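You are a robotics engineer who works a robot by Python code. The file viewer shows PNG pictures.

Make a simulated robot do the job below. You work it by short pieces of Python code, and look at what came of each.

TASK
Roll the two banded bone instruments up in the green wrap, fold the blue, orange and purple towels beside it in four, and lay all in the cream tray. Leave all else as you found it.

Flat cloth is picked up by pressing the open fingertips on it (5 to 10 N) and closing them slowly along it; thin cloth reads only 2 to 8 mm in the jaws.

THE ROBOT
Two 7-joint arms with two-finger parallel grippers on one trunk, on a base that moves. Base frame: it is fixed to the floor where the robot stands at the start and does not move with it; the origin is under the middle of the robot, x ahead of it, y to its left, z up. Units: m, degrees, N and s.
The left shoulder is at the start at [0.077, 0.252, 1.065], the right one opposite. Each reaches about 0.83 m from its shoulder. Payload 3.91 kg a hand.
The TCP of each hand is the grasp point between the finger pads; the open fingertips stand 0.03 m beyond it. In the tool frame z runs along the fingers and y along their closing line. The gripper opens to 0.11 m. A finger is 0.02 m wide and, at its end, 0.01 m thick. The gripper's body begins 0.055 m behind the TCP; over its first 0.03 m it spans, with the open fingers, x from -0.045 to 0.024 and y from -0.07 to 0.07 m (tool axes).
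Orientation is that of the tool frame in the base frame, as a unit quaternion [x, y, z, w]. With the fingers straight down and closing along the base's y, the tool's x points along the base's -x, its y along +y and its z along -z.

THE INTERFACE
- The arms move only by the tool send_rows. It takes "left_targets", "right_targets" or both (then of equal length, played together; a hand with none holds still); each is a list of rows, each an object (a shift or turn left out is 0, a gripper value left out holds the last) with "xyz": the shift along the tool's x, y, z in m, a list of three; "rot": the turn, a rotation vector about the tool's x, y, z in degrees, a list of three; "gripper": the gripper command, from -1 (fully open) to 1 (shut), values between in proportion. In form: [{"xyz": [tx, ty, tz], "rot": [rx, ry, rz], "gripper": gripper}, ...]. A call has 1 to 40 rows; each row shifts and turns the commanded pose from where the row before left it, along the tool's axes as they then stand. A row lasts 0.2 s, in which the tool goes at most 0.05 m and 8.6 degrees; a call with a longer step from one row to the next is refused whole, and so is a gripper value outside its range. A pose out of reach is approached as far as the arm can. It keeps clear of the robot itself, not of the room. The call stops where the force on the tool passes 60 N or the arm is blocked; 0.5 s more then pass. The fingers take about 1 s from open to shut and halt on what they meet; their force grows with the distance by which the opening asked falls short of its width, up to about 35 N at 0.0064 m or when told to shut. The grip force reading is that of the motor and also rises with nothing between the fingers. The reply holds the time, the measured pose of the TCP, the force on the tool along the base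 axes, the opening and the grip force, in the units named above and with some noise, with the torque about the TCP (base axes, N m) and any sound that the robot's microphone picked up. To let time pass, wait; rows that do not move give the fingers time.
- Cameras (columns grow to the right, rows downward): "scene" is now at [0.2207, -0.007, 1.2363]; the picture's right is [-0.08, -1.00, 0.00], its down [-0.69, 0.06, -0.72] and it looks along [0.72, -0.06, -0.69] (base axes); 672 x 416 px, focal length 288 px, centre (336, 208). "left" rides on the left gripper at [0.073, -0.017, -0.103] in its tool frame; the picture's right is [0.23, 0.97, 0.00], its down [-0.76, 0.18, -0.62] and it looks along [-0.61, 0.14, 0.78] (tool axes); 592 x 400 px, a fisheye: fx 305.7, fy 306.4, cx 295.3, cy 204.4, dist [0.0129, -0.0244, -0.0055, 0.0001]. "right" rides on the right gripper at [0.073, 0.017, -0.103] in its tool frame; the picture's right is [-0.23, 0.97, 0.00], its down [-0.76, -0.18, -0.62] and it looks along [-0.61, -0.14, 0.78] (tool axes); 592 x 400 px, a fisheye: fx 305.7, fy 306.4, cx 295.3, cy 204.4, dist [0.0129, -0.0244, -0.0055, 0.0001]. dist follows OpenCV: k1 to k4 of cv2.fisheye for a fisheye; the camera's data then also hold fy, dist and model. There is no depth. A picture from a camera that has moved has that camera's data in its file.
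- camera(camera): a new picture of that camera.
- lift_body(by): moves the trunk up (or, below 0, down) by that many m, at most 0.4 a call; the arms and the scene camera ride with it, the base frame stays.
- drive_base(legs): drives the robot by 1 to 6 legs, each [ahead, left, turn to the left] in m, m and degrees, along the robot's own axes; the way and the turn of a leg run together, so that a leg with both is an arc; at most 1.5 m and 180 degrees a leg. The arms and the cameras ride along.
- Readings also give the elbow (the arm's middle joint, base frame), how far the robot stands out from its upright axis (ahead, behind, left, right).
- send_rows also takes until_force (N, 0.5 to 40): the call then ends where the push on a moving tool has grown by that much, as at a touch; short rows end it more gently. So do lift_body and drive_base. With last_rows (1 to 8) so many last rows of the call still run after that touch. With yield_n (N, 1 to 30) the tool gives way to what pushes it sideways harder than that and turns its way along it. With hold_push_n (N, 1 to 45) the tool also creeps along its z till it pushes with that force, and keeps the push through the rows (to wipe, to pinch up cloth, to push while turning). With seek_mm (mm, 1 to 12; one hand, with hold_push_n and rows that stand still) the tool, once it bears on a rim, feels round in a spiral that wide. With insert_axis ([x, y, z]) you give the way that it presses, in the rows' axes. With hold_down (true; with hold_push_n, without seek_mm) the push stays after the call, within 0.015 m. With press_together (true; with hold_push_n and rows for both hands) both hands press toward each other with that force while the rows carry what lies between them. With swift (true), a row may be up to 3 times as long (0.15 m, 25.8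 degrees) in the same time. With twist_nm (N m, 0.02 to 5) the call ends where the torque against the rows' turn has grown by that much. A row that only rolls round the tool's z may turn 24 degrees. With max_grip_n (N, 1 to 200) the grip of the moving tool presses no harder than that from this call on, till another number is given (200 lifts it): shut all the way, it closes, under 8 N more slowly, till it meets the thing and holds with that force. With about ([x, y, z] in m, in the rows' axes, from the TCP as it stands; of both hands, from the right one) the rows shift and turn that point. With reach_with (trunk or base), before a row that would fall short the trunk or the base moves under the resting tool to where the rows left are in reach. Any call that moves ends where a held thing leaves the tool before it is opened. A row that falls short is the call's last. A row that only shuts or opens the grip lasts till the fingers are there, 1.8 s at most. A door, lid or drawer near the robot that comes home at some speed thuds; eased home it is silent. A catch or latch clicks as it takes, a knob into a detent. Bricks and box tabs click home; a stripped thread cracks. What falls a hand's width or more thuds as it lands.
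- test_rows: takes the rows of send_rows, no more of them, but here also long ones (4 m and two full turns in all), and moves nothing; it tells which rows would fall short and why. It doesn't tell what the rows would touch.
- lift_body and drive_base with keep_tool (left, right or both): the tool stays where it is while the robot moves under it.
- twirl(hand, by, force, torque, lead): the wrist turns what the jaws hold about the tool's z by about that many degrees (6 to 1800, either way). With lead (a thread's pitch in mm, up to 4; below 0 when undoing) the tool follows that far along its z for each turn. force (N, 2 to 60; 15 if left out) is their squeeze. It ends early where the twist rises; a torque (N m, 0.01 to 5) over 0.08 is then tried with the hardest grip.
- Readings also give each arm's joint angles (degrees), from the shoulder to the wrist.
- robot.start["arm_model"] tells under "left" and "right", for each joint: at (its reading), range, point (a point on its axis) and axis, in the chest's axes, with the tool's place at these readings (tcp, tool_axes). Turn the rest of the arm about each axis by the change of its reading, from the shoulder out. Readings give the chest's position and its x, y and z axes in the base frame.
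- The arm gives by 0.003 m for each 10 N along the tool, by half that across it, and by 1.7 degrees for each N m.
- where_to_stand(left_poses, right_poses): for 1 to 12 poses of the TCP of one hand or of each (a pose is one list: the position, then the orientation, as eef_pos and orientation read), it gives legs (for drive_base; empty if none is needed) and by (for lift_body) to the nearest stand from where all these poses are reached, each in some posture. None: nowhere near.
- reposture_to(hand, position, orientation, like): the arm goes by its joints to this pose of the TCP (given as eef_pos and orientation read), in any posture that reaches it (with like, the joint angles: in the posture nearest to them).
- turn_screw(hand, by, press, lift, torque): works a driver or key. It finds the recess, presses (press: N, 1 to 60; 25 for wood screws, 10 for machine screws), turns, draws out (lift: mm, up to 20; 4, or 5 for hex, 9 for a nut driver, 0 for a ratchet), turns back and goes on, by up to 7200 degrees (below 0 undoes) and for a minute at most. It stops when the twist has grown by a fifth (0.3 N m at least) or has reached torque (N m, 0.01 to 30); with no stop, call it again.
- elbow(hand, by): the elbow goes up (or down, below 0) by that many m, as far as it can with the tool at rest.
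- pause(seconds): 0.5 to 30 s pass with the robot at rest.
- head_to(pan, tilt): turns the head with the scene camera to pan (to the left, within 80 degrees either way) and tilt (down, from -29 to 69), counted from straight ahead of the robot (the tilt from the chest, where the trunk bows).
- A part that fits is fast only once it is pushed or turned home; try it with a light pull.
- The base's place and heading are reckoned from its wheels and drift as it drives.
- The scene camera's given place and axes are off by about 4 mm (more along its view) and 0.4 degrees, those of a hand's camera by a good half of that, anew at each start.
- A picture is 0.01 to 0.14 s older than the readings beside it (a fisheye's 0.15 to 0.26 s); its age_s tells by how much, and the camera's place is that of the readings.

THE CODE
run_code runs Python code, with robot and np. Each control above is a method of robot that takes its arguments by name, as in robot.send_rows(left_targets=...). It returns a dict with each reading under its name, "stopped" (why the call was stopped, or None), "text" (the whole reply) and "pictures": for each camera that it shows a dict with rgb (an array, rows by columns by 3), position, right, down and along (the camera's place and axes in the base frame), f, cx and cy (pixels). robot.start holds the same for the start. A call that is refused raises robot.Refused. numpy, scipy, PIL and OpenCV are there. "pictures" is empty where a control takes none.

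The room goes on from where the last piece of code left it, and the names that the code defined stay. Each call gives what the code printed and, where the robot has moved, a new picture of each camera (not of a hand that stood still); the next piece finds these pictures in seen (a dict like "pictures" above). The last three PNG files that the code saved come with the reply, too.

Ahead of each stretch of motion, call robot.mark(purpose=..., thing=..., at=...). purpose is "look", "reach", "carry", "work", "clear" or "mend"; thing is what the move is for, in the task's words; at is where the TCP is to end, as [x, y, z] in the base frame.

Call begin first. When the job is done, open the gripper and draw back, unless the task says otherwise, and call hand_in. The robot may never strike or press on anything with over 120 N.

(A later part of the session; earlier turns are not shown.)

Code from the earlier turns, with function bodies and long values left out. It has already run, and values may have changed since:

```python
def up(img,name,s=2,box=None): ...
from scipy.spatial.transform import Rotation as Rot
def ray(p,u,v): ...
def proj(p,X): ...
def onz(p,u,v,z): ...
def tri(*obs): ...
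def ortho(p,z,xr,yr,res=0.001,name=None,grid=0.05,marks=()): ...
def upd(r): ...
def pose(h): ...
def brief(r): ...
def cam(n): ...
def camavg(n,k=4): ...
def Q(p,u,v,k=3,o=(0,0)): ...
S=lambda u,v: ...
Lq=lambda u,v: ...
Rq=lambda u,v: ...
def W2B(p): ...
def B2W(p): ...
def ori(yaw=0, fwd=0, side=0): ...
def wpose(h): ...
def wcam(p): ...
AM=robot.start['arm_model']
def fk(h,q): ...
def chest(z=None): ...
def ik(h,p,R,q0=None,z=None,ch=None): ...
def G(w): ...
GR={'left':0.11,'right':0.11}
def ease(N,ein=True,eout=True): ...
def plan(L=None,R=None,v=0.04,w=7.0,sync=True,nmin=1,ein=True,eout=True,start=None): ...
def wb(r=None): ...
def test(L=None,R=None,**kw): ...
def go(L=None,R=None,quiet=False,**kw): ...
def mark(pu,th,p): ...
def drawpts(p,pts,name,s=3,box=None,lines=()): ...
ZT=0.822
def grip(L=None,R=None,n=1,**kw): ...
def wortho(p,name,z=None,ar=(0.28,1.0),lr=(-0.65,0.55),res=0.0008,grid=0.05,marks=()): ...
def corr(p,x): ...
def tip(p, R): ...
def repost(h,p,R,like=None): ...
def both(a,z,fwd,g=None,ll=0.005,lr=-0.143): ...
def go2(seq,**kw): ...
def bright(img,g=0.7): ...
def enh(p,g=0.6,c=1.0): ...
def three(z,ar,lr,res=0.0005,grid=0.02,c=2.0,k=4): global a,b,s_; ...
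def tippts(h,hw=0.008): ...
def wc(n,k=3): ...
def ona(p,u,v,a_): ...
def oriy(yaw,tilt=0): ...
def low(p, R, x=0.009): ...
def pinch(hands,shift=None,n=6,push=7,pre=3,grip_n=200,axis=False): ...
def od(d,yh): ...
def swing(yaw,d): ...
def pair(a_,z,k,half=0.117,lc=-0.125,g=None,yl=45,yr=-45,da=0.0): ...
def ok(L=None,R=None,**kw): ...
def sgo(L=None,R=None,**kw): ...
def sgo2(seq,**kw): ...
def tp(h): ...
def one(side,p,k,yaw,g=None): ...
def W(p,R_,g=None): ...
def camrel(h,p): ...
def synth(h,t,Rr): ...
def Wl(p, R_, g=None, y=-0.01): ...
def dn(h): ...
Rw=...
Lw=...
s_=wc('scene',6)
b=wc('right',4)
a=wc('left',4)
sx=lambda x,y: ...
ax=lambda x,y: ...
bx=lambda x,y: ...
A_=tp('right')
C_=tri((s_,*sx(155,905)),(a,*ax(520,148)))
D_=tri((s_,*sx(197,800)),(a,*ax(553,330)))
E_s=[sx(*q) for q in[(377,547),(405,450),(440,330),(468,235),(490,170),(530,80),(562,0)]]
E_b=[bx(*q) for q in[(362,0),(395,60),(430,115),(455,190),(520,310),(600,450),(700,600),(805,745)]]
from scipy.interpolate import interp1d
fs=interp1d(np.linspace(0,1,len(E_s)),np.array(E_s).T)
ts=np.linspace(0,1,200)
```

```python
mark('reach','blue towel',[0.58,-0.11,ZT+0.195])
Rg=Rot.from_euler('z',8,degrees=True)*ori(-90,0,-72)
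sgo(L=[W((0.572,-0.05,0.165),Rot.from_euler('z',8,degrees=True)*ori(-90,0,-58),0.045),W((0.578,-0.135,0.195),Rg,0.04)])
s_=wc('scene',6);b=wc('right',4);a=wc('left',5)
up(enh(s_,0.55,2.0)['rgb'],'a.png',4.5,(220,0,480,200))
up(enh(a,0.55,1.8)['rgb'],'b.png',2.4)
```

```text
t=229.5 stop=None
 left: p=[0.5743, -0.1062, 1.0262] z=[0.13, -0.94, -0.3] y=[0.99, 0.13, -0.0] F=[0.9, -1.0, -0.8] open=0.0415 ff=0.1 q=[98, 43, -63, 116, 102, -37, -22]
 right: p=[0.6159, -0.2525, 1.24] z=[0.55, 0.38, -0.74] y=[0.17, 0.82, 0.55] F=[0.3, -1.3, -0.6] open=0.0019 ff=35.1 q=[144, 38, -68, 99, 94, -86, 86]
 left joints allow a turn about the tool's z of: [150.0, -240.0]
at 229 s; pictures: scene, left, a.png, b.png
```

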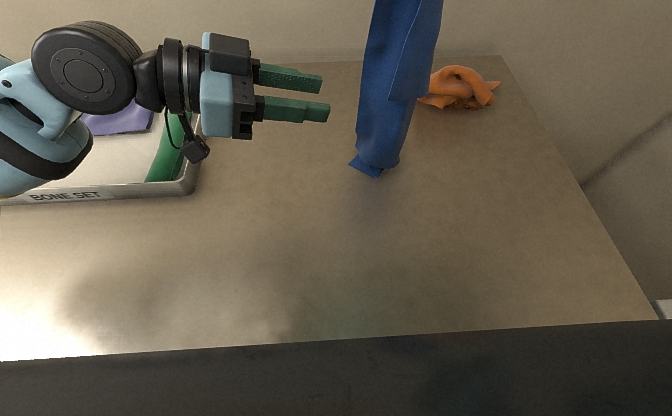

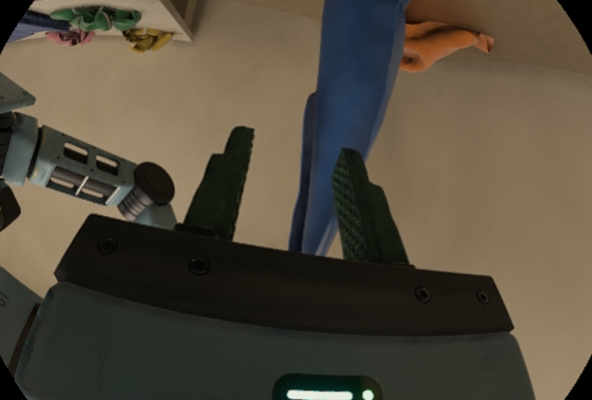

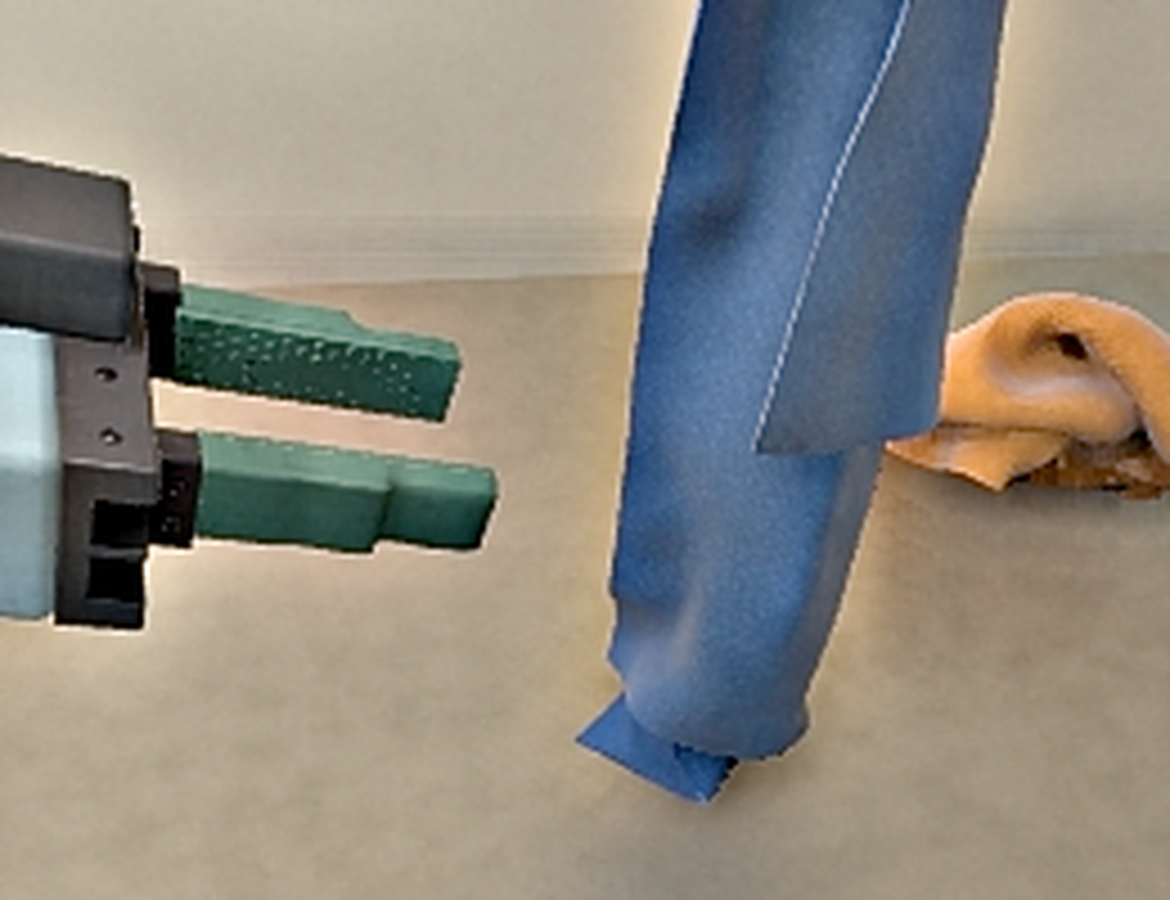

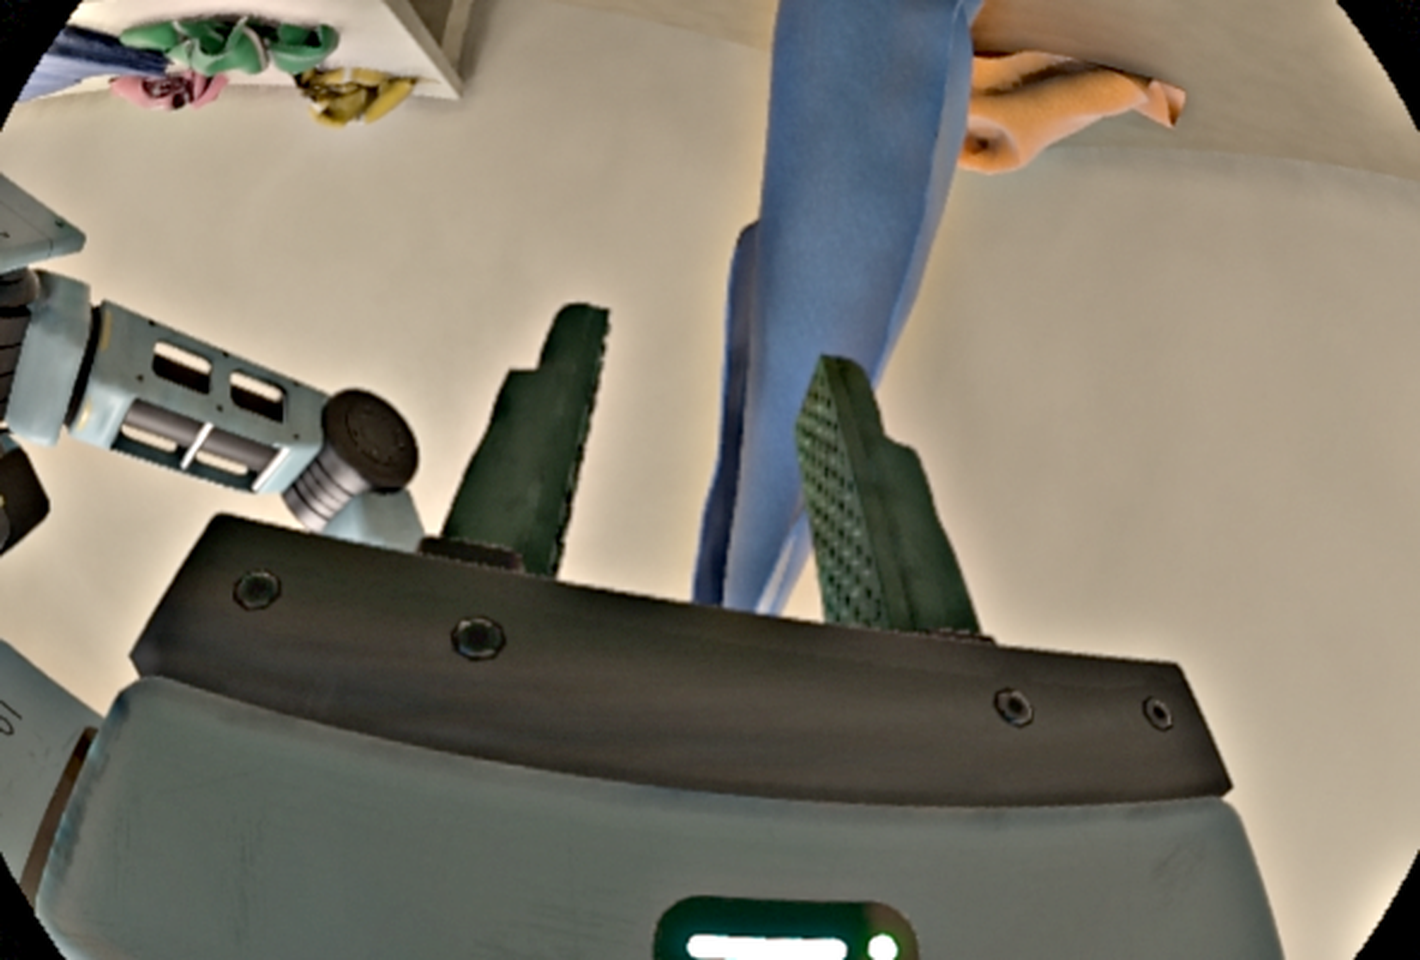

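```python
a=wc('left',10)
im=enh(a,0.5,2.2)['rgb']
pts=[onz(s_,*sx(377,547),ZT+z) for z in(0.14,0.145,0.15,0.155,0.16,0.165,0.17)]
for P in pts: print(P.round(4),proj(a,P[None])[0].round(1))
up(im,'a.png',6,(260,60,380,260))
E_s=[sx(*q) for q in[(377,547),(405,450),(440,330),(468,235),(490,170),(530,80),(562,0)]]
for q in [(738/2.4,240/2.4),(728/2.4,300/2.4),(725/2.4,400/2.4),(712/2.4,490/2.4),(695/2.4,590/2.4)]:
    best=min((tri((s_,*fs(t)),(a,*q)) for t in ts),key=lambda r:r[1][0]);print(q,best)
# the body's near silhouette in the left camera, at l=-0.21 and l=-0.24
for q in[(765,170),(757,260),(748,400),(735,520)]:
    o,d=ray(a,q[0]/2.4,q[1]/2.4);print(q,[(o+d*(l-o[1])/d[1]).round(3).tolist() for l in(-0.2,-0.22,-0.24)])
print(o)
```

```text
[ 0.6312 -0.2368  0.962 ] [345.4  75.6]
[ 0.6252 -0.2349  0.967 ] [338.2  79.4]
[ 0.6191 -0.2331  0.972 ] [330.8  83.3]
[ 0.6131 -0.2313  0.977 ] [323.1  87.3]
[ 0.607  -0.2295  0.982 ] [315.3  91.6]
[ 0.601  -0.2276  0.987 ] [307.3  96. ]
[ 0.5949 -0.2258  0.992 ] [299.1 100.6]
(307.5, 100.0) (array([ 0.6022, -0.2283,  0.9902]), [0.0001, 0.0001])
(303.33333333333337, 125.0) (array([ 0.604 , -0.2305,  1.0108]), [0.0, 0.0])
(302.08333333333337, 166.66666666666669) (array([ 0.6129, -0.2366,  1.0468]), [0.0001, 0.0001])
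(296.6666666666667, 204.16666666666669) (array([ 0.6189, -0.2455,  1.0852]), [0.0, 0.0])
(289.58333333333337, 245.83333333333334) (array([ 0.6107, -0.2362,  1.1125]), [0.0125, 0.0125])
(765, 170) [[0.598, -0.2, 0.968], [0.603, -0.22, 0.966], [0.609, -0.24, 0.964]]
(757, 260) [[0.602, -0.2, 0.994], [0.608, -0.22, 0.995], [0.613, -0.24, 0.996]]
(748, 400) [[0.61, -0.2, 1.037], [0.616, -0.22, 1.042], [0.623, -0.24, 1.046]]
(735, 520) [[0.615, -0.2, 1.077], [0.622, -0.22, 1.086], [0.629, -0.24, 1.094]]
[0.54103843 0.01185108 0.98838036]
at 229 s; pictures: a.png
```

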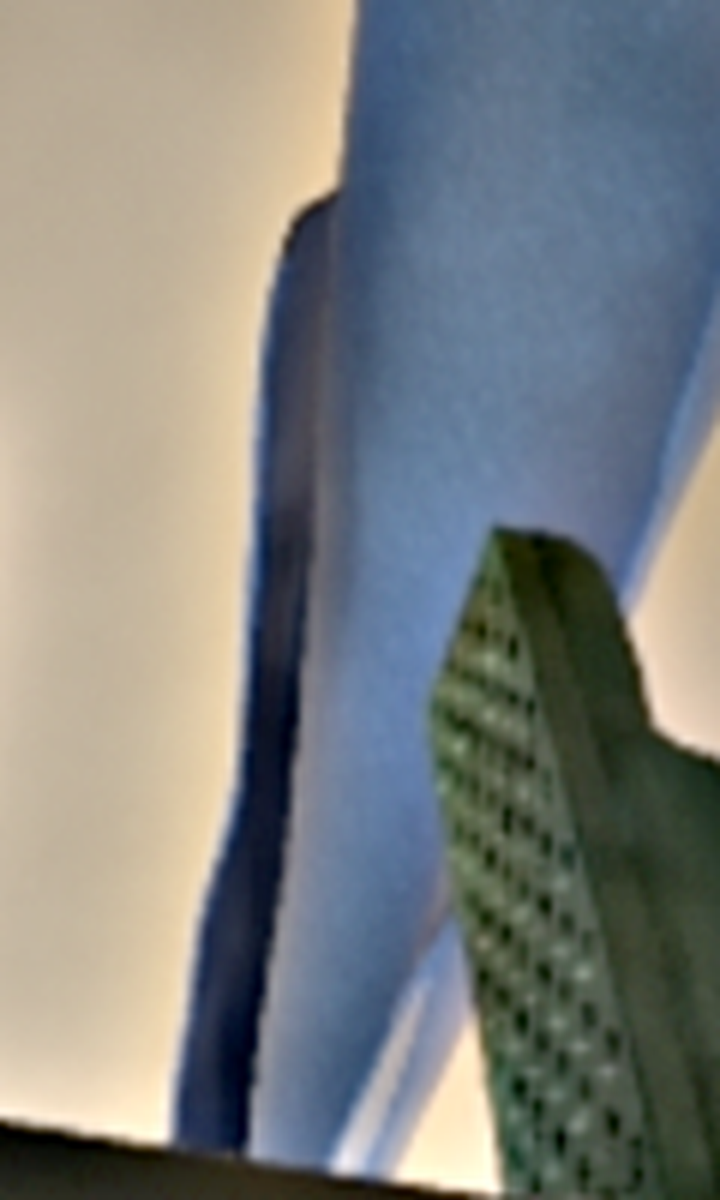

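```python
mark('reach','blue towel',[0.595,-0.19,ZT+0.19])
Rg=Rot.from_euler('z',14,degrees=True)*ori(-90,0,-74)
sgo(L=[W((0.568,-0.19,0.185),Rg),W((0.577,-0.217,0.182),Rg),W((0.604,-0.219,0.181),Rg)],v=0.018)
import time;time.sleep(1.5)
s_=wc('scene',4);a=wc('left',5)
up(enh(s_,0.55,2.0)['rgb'],'a.png',5.5,(280,0,480,200))
up(enh(a,0.5,1.8)['rgb'],'b.png',3.5,(130,0,480,280))
```

```text
t=231.6 stop=None
 left: p=[0.5973, -0.1908, 1.011] z=[0.23, -0.93, -0.27] y=[0.97, 0.24, 0.0] F=[0.5, -1.1, -0.6] open=0.0415 ff=0.1 q=[101, 30, -71, 110, 76, -30, 0]
 right: p=[0.6159, -0.2524, 1.24] z=[0.55, 0.38, -0.74] y=[0.17, 0.82, 0.55] F=[-0.1, -1.1, -0.9] open=0.0019 ff=35.1 q=[144, 38, -68, 99, 94, -86, 86]
 left joints allow a turn about the tool's z of: [360.0, -200.0]
at 232 s; pictures: scene, left, a.png, b.png
```

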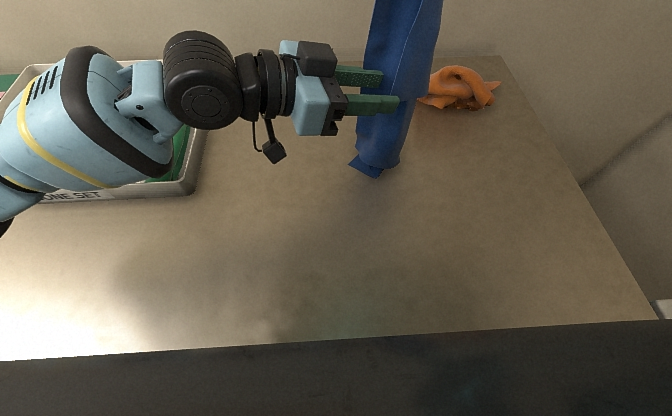

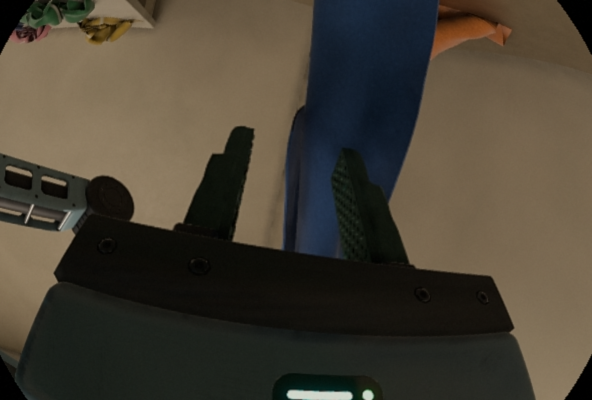

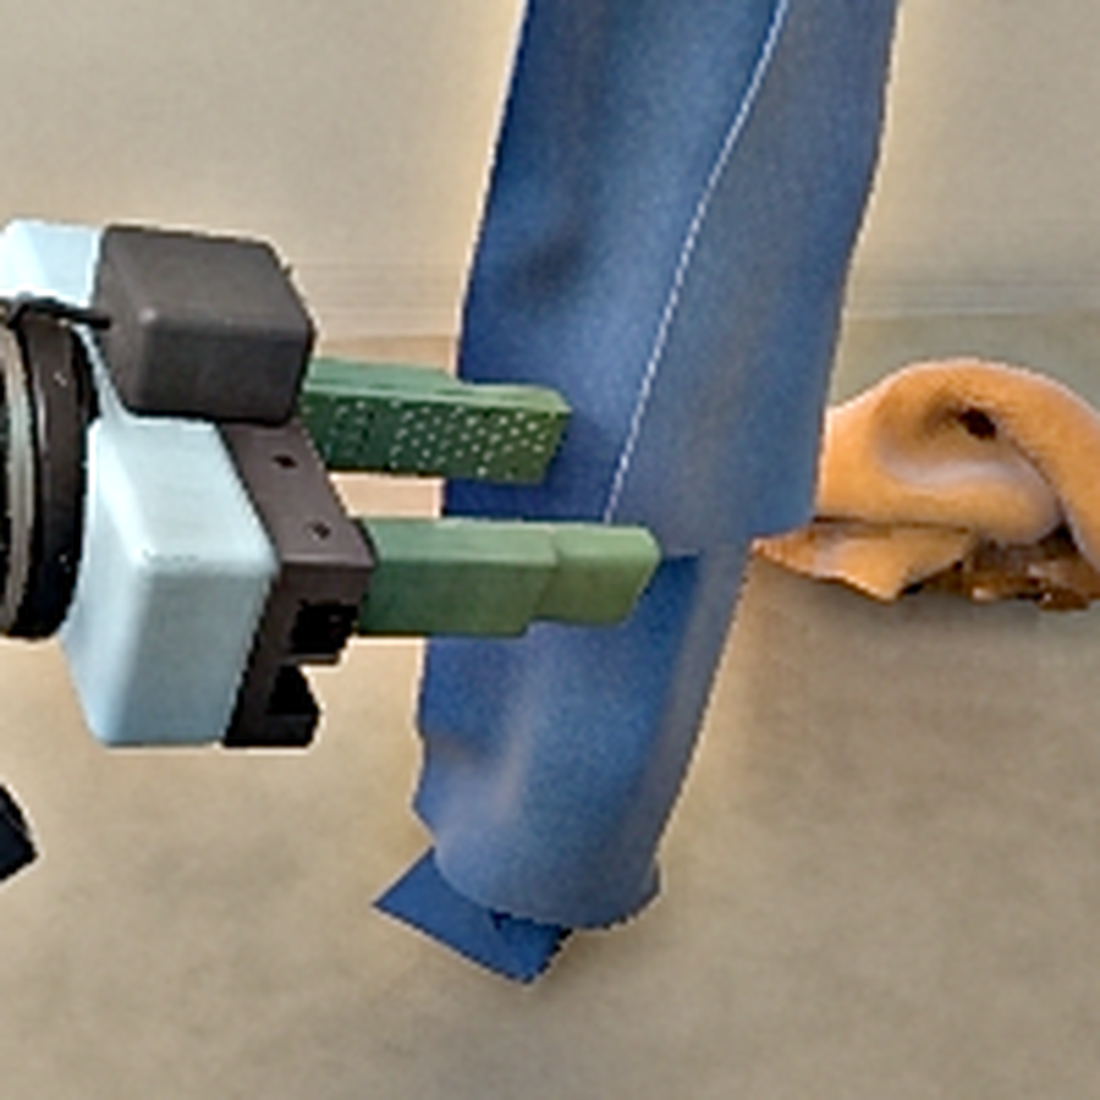

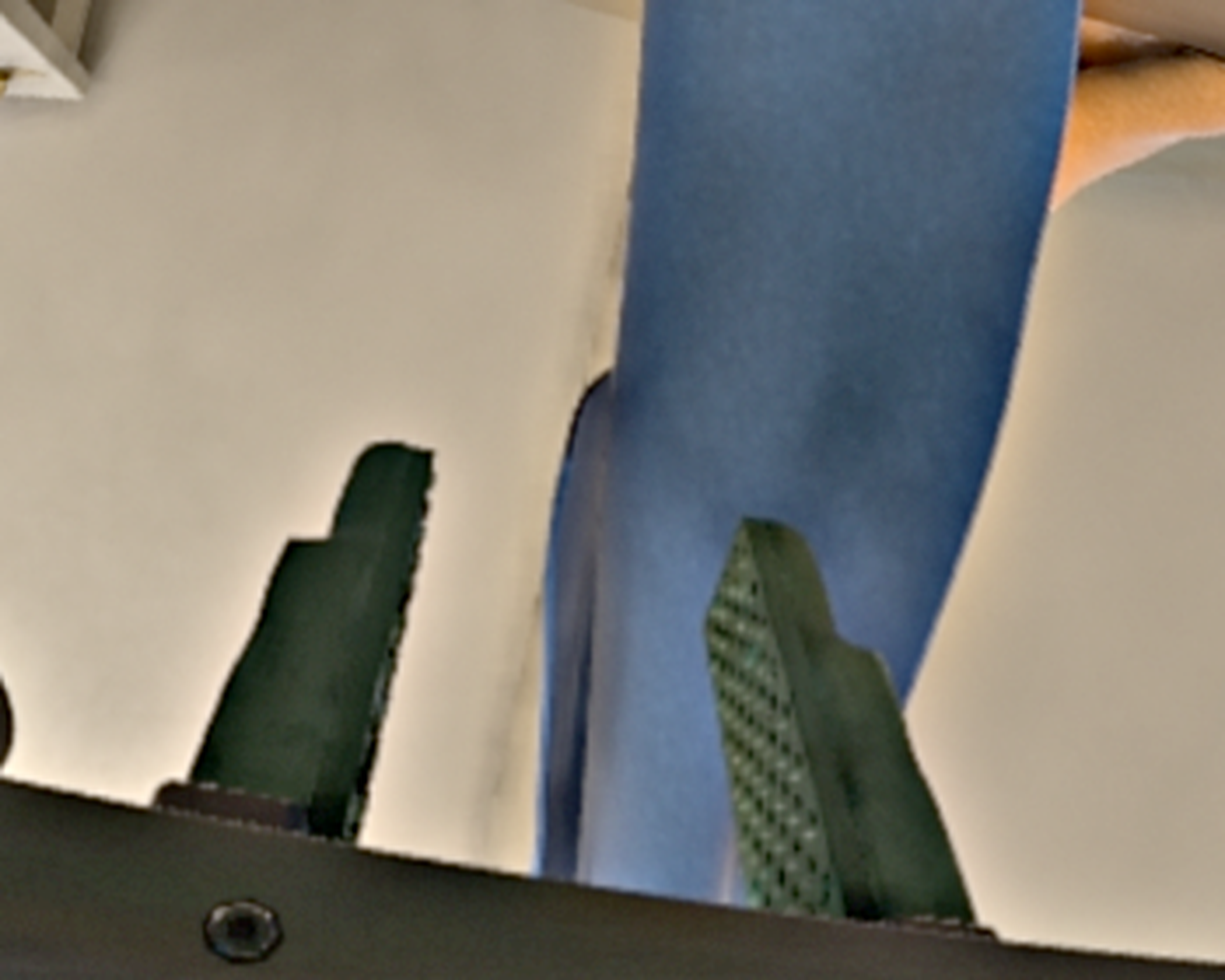

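```python
mark('reach','blue towel',[0.594,-0.228,ZT+0.19])
Rg2=Rot.from_euler('z',8,degrees=True)*ori(-90,0,-74)
sgo(L=[W((0.600,-0.236,0.181),Rg2,0.036),W((0.601,-0.256,0.180),Rg2,0.034)],v=0.012)
time.sleep(1.0)
s_=wc('scene',4);a=wc('left',5)
up(enh(s_,0.55,2.0)['rgb'],'a.png',5.5,(280,0,480,200))
up(enh(a,0.5,1.8)['rgb'],'b.png',3.5,(130,0,480,280))
```

```text
t=233.2 stop=None
 left: p=[0.5969, -0.2275, 1.0101] z=[0.13, -0.95, -0.28] y=[0.99, 0.14, -0.0] F=[0.7, -0.9, -0.3] open=0.0346 ff=0.1 q=[103, 24, -72, 102, 88, -30, -12]
 right: p=[0.6158, -0.2523, 1.2401] z=[0.55, 0.38, -0.74] y=[0.17, 0.82, 0.55] F=[0.5, -1.1, -0.8] open=0.0019 ff=34.7 q=[144, 38, -68, 99, 94, -86, 86]
 left joints allow a turn about the tool's z of: [160.0, -190.0]
at 235 s; pictures: scene, left, a.png, b.png
```

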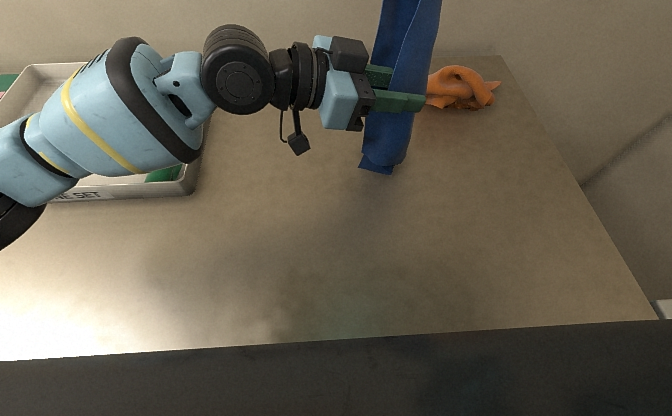

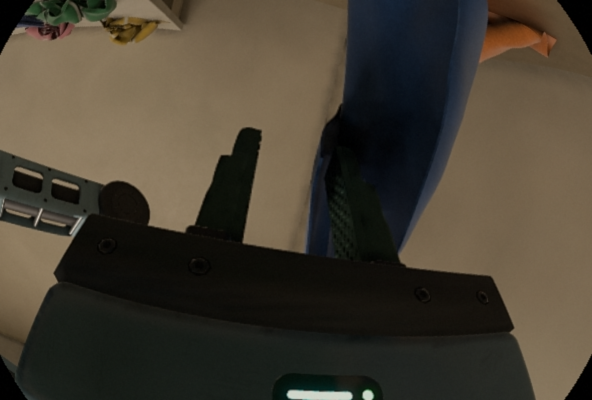

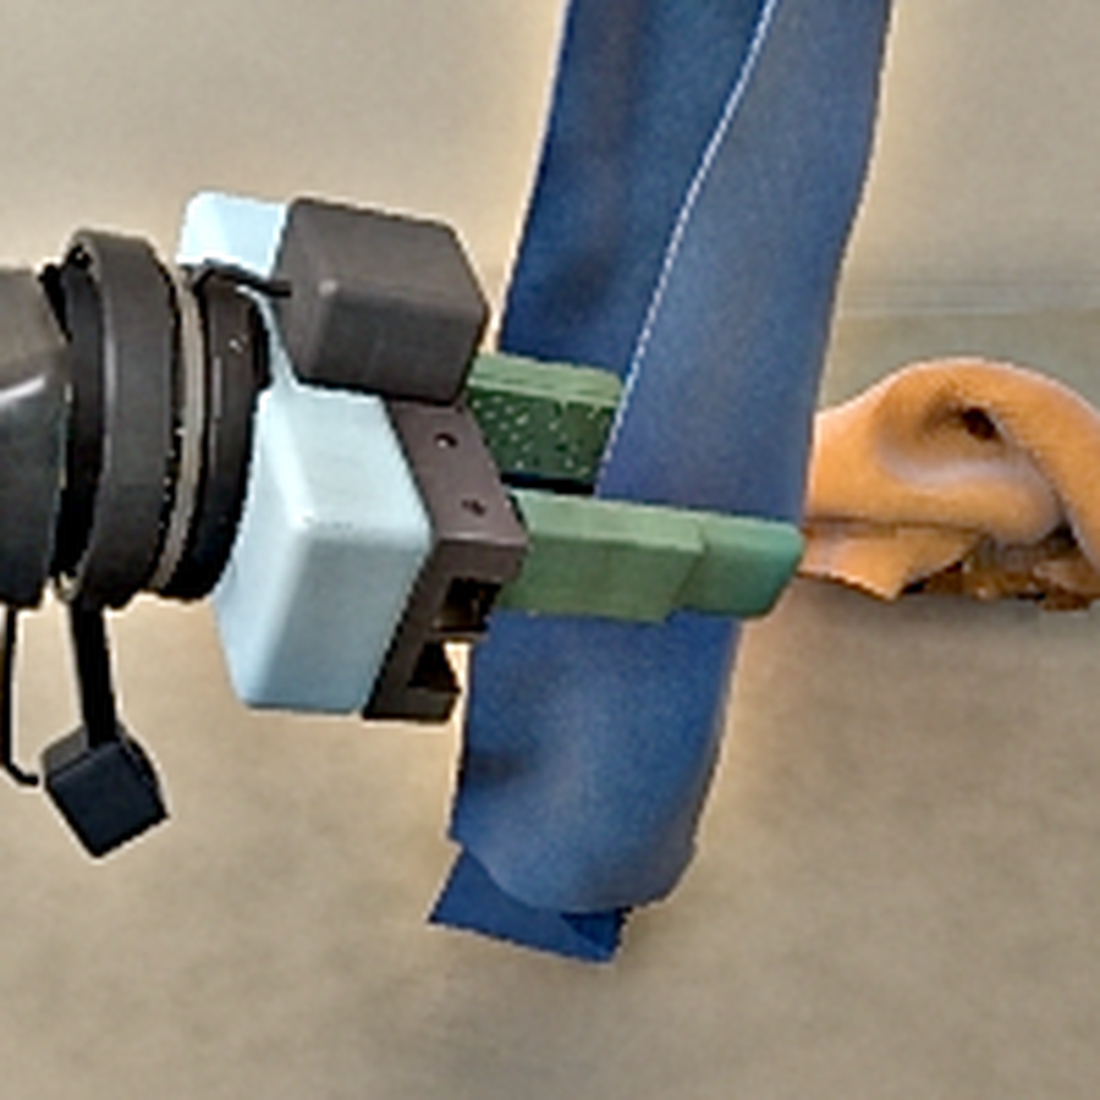

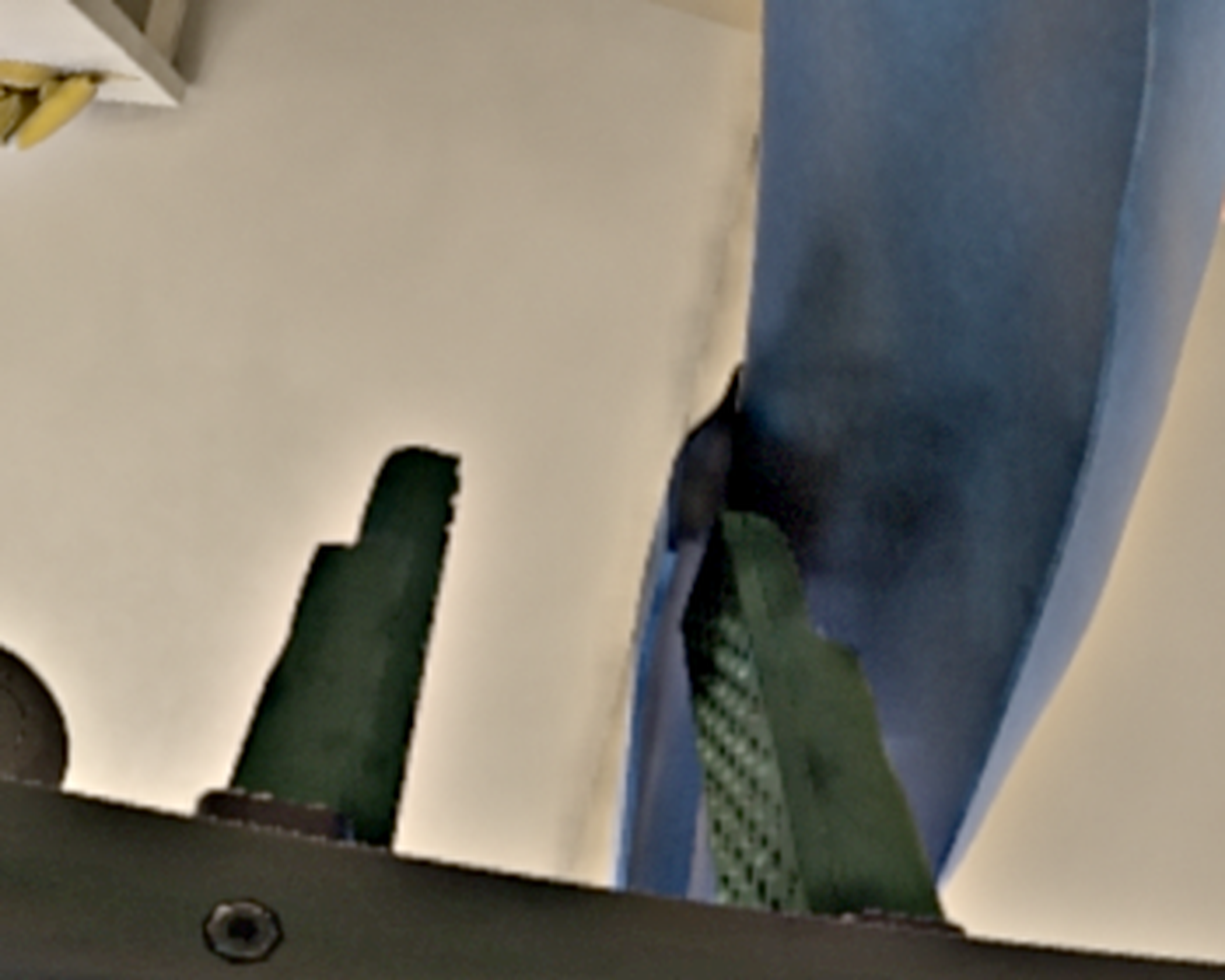

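```python
rows=[{'xyz':[0,0.002,0.0003],'gripper':G(0.034*(1-(i+1)/4))} for i in range(4)]+[{'gripper':1.0}]
upd(robot.send_rows(left_targets=rows,max_grip_n=200));GR['left']=0.0;wb()
s_=wc('scene',4);a=wc('left',5)
up(enh(s_,0.55,2.0)['rgb'],'a.png',5.5,(280,0,480,200))
up(enh(a,0.5,1.8)['rgb'],'b.png',3.5,(130,0,480,280))
```

```text
t=235.6 stop=None
 left: p=[0.6052, -0.2275, 1.0101] z=[0.14, -0.95, -0.28] y=[0.99, 0.14, -0.0] F=[0.5, -1.1, -0.5] open=0.0019 ff=21.8 q=[102, 23, -72, 101, 90, -31, -15]
 right: p=[0.6159, -0.2524, 1.24] z=[0.55, 0.38, -0.74] y=[0.17, 0.82, 0.55] F=[0.1, -1.1, -0.7] open=0.0019 ff=35.4 q=[144, 38, -68, 99, 94, -86, 86]
 left joints allow a turn about the tool's z of: [150.0, -240.0]
at 236 s; pictures: scene, left, a.png, b.png
```

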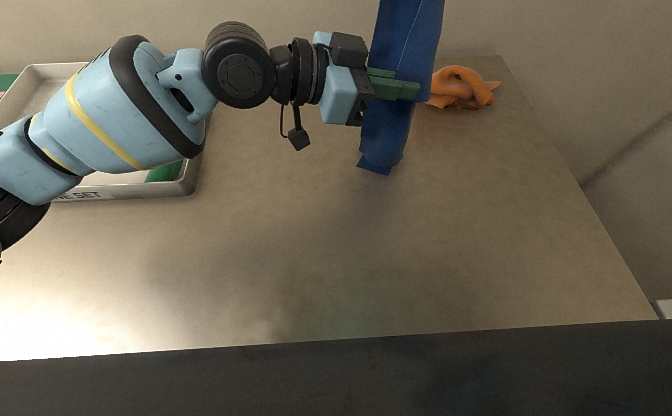

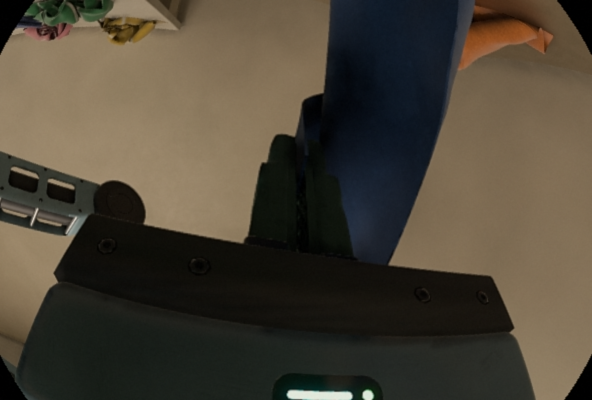

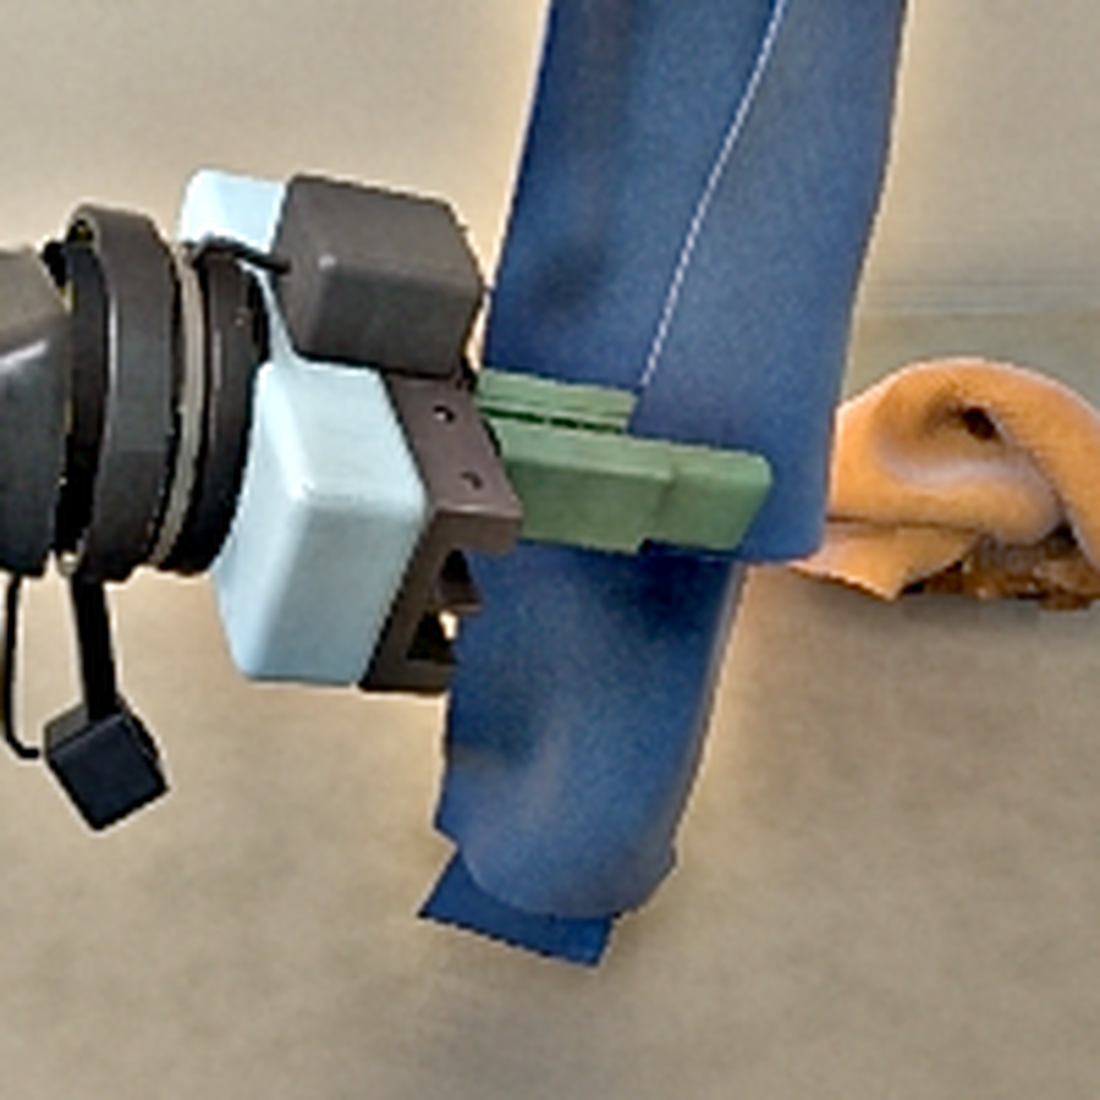

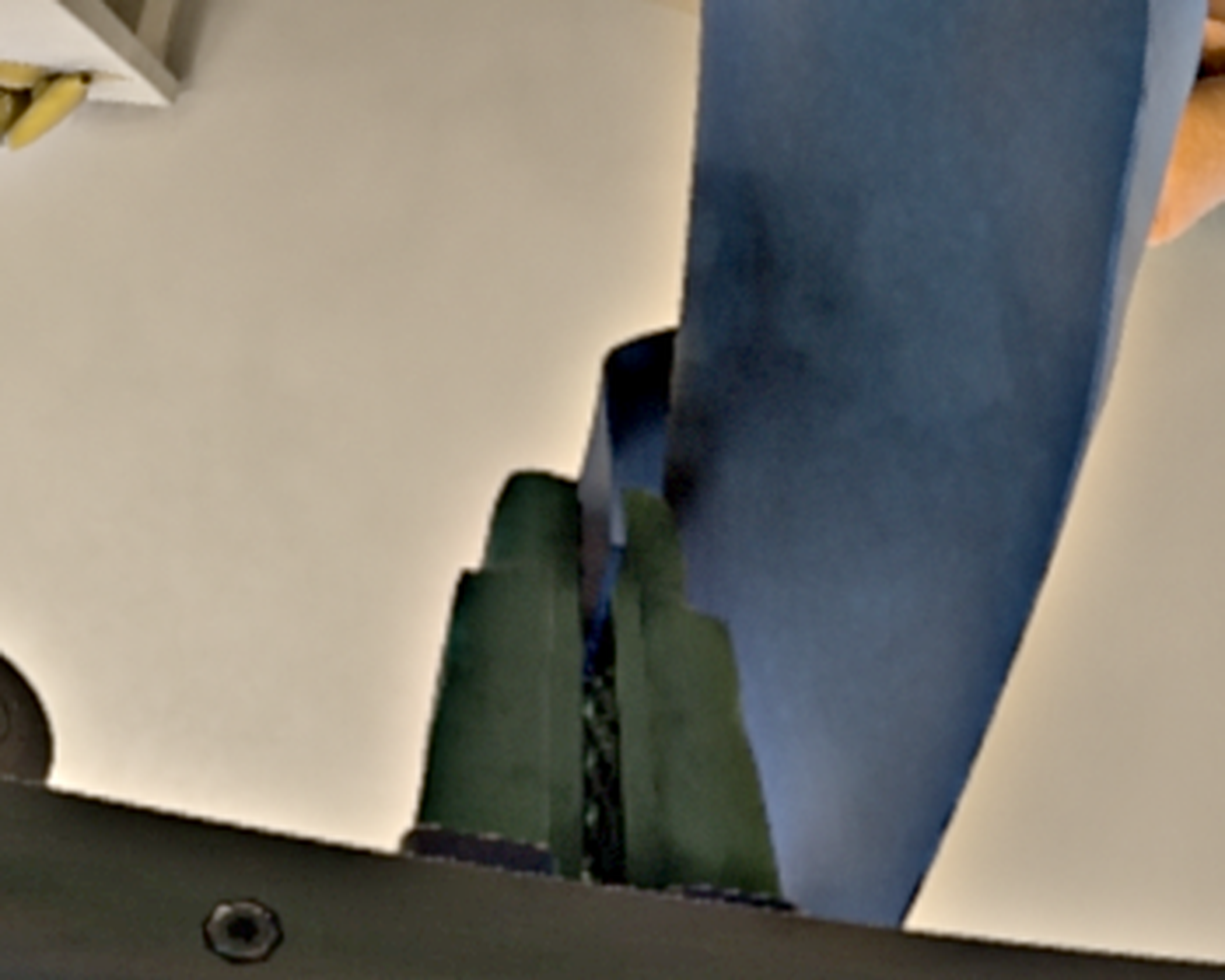

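```python
print(AM['right']['range'])
for l_ in(-0.26,-0.32):
  for (a_,h_,f_) in((0.62,0.39,42),(0.72,0.25,35),(0.80,0.15,35),(0.62,0.10,5),(0.56,0.01,0)):
    for yw in(-100,-120):
        R_=ori(yw,f_,0);q0=[140,38,-70,95,94,-86,160]
        print(l_,a_,h_,f_,yw,ik('right',tip([a_,l_,ZT+h_],R_),R_,q0=q0)[:2])
for (a_,h_,f_) in((0.62,0.39,42),(0.72,0.25,35),(0.80,0.15,35),(0.62,0.10,5),(0.56,0.01,0)):
    R_=ori(-90,f_,5);print('L',a_,h_,ik('left',tip([a_,-0.07,ZT+h_],R_),R_,q0=[130,40,-70,95,94,-86,-40])[:2])
```

```text
[[-66.0, 170.0], [-23.0, 147.0], [-147.0, 147.0], [2.0, 144.0], [-164.0, 164.0], [-115.0, 115.0], [-172.0, 172.0]]
-0.26 0.62 0.39 42 -100 (array([ 152.,   33.,  -76.,  104.,   83., -100.,  169.]), 0.0)
-0.26 0.62 0.39 42 -120 (array([ 133.,   27.,  -50.,  101.,   68., -113.,  170.]), 41.5)
-0.26 0.72 0.25 35 -100 (array([135.,  31., -82.,  94.,  73., -89., 162.]), 0.0)
-0.26 0.72 0.25 35 -120 (array([ 112.,   21.,  -48.,   94.,   49., -110.,  170.]), 0.0)
-0.26 0.8 0.15 35 -100 (array([124.,  25., -85.,  79.,  64., -77., 155.]), 0.0)
-0.26 0.8 0.15 35 -120 (array([114.,  23., -69.,  79.,  53., -85., 170.]), 0.0)
-0.26 0.62 0.1 5 -100 (array([126.,  33., -87.,  99.,  90., -92., 166.]), 0.0)
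-0.26 0.62 0.1 5 -120 (array([ 165.,   15., -144.,   99.,  132.,  -52.,  170.]), 0.0)
-0.26 0.56 0.01 0 -100 (array([  98.,   33.,  -68.,  109.,   75., -104.,  170.]), 0.0)
-0.26 0.56 0.01 0 -120 (array([  80.,   28.,  -46.,  108.,   61., -113.,  170.]), 41.8)
-0.32 0.62 0.39 42 -100 (array([ 151.,   42.,  -74.,  107.,   84., -100.,  162.]), 0.0)
-0.32 0.62 0.39 42 -120 (array([ 132.,   36.,  -49.,  105.,   72., -113.,  170.]), 25.4)
-0.32 0.72 0.25 35 -100 (array([135.,  39., -81.,  97.,  74., -87., 156.]), 0.0)
-0.32 0.72 0.25 35 -120 (array([ 117.,   33.,  -56.,   97.,   60., -102.,  170.]), 0.0)
-0.32 0.8 0.15 35 -100 (array([123.,  33., -83.,  82.,  65., -75., 150.]), 0.0)
-0.32 0.8 0.15 35 -120 (array([119.,  32., -76.,  82.,  60., -79., 168.]), 0.0)
-0.32 0.62 0.1 5 -100 (array([125.,  41., -87., 102.,  90., -93., 160.]), 0.0)
-0.32 0.62 0.1 5 -120 (array([ 163.,   27., -140.,  102.,  121.,  -58.,  170.]), 0.0)
-0.32 0.56 0.01 0 -100 (array([115.,  45., -89., 112.,  85., -89., 166.]), 0.0)
-0.32 0.56 0.01 0 -120 (array([  80.,   36.,  -45.,  111.,   65., -113.,  170.]), 25.6)
L 0.62 0.39 (array([ 153.,   17.,  -77.,   95.,   81., -104.,  -17.]), 0.0)
L 0.72 0.25 (array([138.,  16., -86.,  85.,  72., -92., -23.]), 0.0)
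L 0.8 0.15 (array([126.,  11., -87.,  69.,  61., -81., -31.]), 0.0)
L 0.62 0.1 (array([125.,  17., -87.,  90.,  88., -98., -17.]), 0.0)
L 0.56 0.01 (array([116.,  19., -91., 100.,  85., -93.,  -8.]), 0.0)
at 236 s; pictures: none, as the robot has not moved
```

```python
mark('work','blue towel',[0.60,-0.07,ZT+0.41])
A0=tp('right')-[0,0,ZT];B0=tp('left')-[0,0,ZT]
Lw=[];Rw=[]
for th,f in((20,0.2),(45,0.5),(70,0.8),(90,1.0)):
    Ap=A0+(np.array([0.625,-0.285,0.385])-A0)*f
    r=0.215-0.005*f
    Bp=Ap+np.array([-0.035*np.cos(np.radians(th))-0.005,r*np.sin(np.radians(th-4*(1-f))),-r*np.cos(np.radians(th-4*(1-f)))])
    Lw.append(W(Bp,Rot.from_euler('y',-40*f,degrees=True)*ori(-90+8*(1-f),0,-74+76*f)))
    Rw.append(W(Ap,swing(-20-72*f,np.array([0.55,0.38,-0.74])*(1-f)+np.array([0.64,0.12,-0.76])*f)))
    print(Ap.round(3),Bp.round(3),np.linalg.norm(Ap-Bp).round(3))
sgo(L=Lw,R=Rw,v=0.03)
time.sleep(2.5)
s_=wc('scene',3);b=wc('right',3);a=wc('left',3)
up(enh(s_,0.6,1.6)['rgb'],'a.png',2)
up(enh(a,0.55,1.6)['rgb'],'b.png',2)
up(enh(b,0.55,1.6)['rgb'],'c.png',2)
```

```text
[ 0.631 -0.25   0.394] [ 0.593 -0.188  0.189] 0.217
[ 0.629 -0.263  0.39 ] [ 0.599 -0.118  0.235] 0.215
[ 0.626 -0.276  0.387] [ 0.61  -0.079  0.312] 0.212
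[ 0.625 -0.285  0.385] [ 0.62  -0.075  0.385] 0.21
TEST: left hand would fall short: row 13, 15 (row 13: the arm would meet the robot's body; short by 0.024 m and 6.0 degrees; the last pose is in reach with the trunk moved by 0.05 m; with reach_with the robot looks for a place from which the rows are in reach)
Traceback (most recent call last):
  File "code95", line 12, in <module>
    sgo(L=Lw,R=Rw,v=0.03)
    ~~~^^^^^^^^^^^^^^^^^^
  File "code60", line 8, in sgo
    if not ok(L,R,**kw): raise RuntimeError('not in reach; nothing moved')
                         ^^^^^^^^^^^^^^^^^^^^^^^^^^^^^^^^^^^^^^^^^^^^^^^^^
RuntimeError: not in reach; nothing moved
at 236 s; pictures: scene
```

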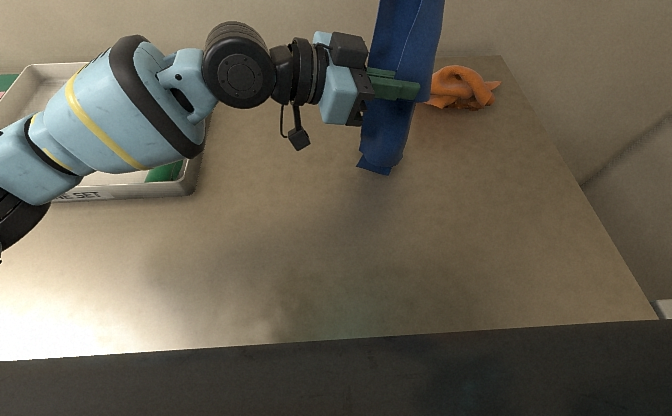

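```python
def spread(Af,yaw_d,pl=42):
    Lw=[];Rw=[]
    for th,f in((20,0.2),(45,0.5),(70,0.8),(90,1.0)):
        Ap=A0+(np.array(Af)-A0)*f
        r=0.215-0.005*f
        Bp=Ap+np.array([-0.035*np.cos(np.radians(th))-0.005,r*np.sin(np.radians(th-4*(1-f))),-r*np.cos(np.radians(th-4*(1-f)))])
        Lw.append(W(Bp,Rot.from_euler('y',-pl*f,degrees=True)*ori(-90+8*(1-f),0,-74+70*f)))
        Rw.append(W(Ap,swing(-20-yaw_d*f,np.array([0.55,0.38,-0.74])*(1-f)+np.array([0.64,0.12,-0.76])*f)))
    return Lw,Rw
for Af,yd in(((0.635,-0.26,0.38),72),((0.64,-0.245,0.38),70),((0.645,-0.235,0.375),68)):
    Lw,Rw=spread(Af,yd)
    if ok(L=Lw,R=Rw,v=0.03): print(Af);break
sgo(L=Lw,R=Rw,v=0.03)
time.sleep(2.5)
s_=wc('scene',3);b=wc('right',3);a=wc('left',3)
up(enh(s_,0.6,1.6)['rgb'],'a.png',2)
up(enh(a,0.55,1.6)['rgb'],'b.png',2)
up(enh(b,0.55,1.6)['rgb'],'c.png',2)
```

```text
(0.635, -0.26, 0.38)
t=240.1 stop=None
 left: p=[0.6102, -0.0485, 1.2241] z=[0.66, -0.07, -0.75] y=[0.75, 0.0, 0.66] F=[-0.3, -0.3, -0.2] open=0.0019 ff=20.9 q=[144, 23, -68, 100, 77, -103, -18]
 right: p=[0.6163, -0.2633, 1.2247] z=[0.64, 0.12, -0.76] y=[0.77, -0.09, 0.63] F=[-0.1, -0.4, -0.4] open=0.0017 ff=34.6 q=[149, 36, -75, 102, 86, -93, 159]
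 left joints allow a turn about the tool's z of: [10.0, -190.0] | right joints allow a turn about the tool's z of: [10.0, -330.0]
at 244 s; pictures: scene, right, left, a.png, b.png, c.png
```

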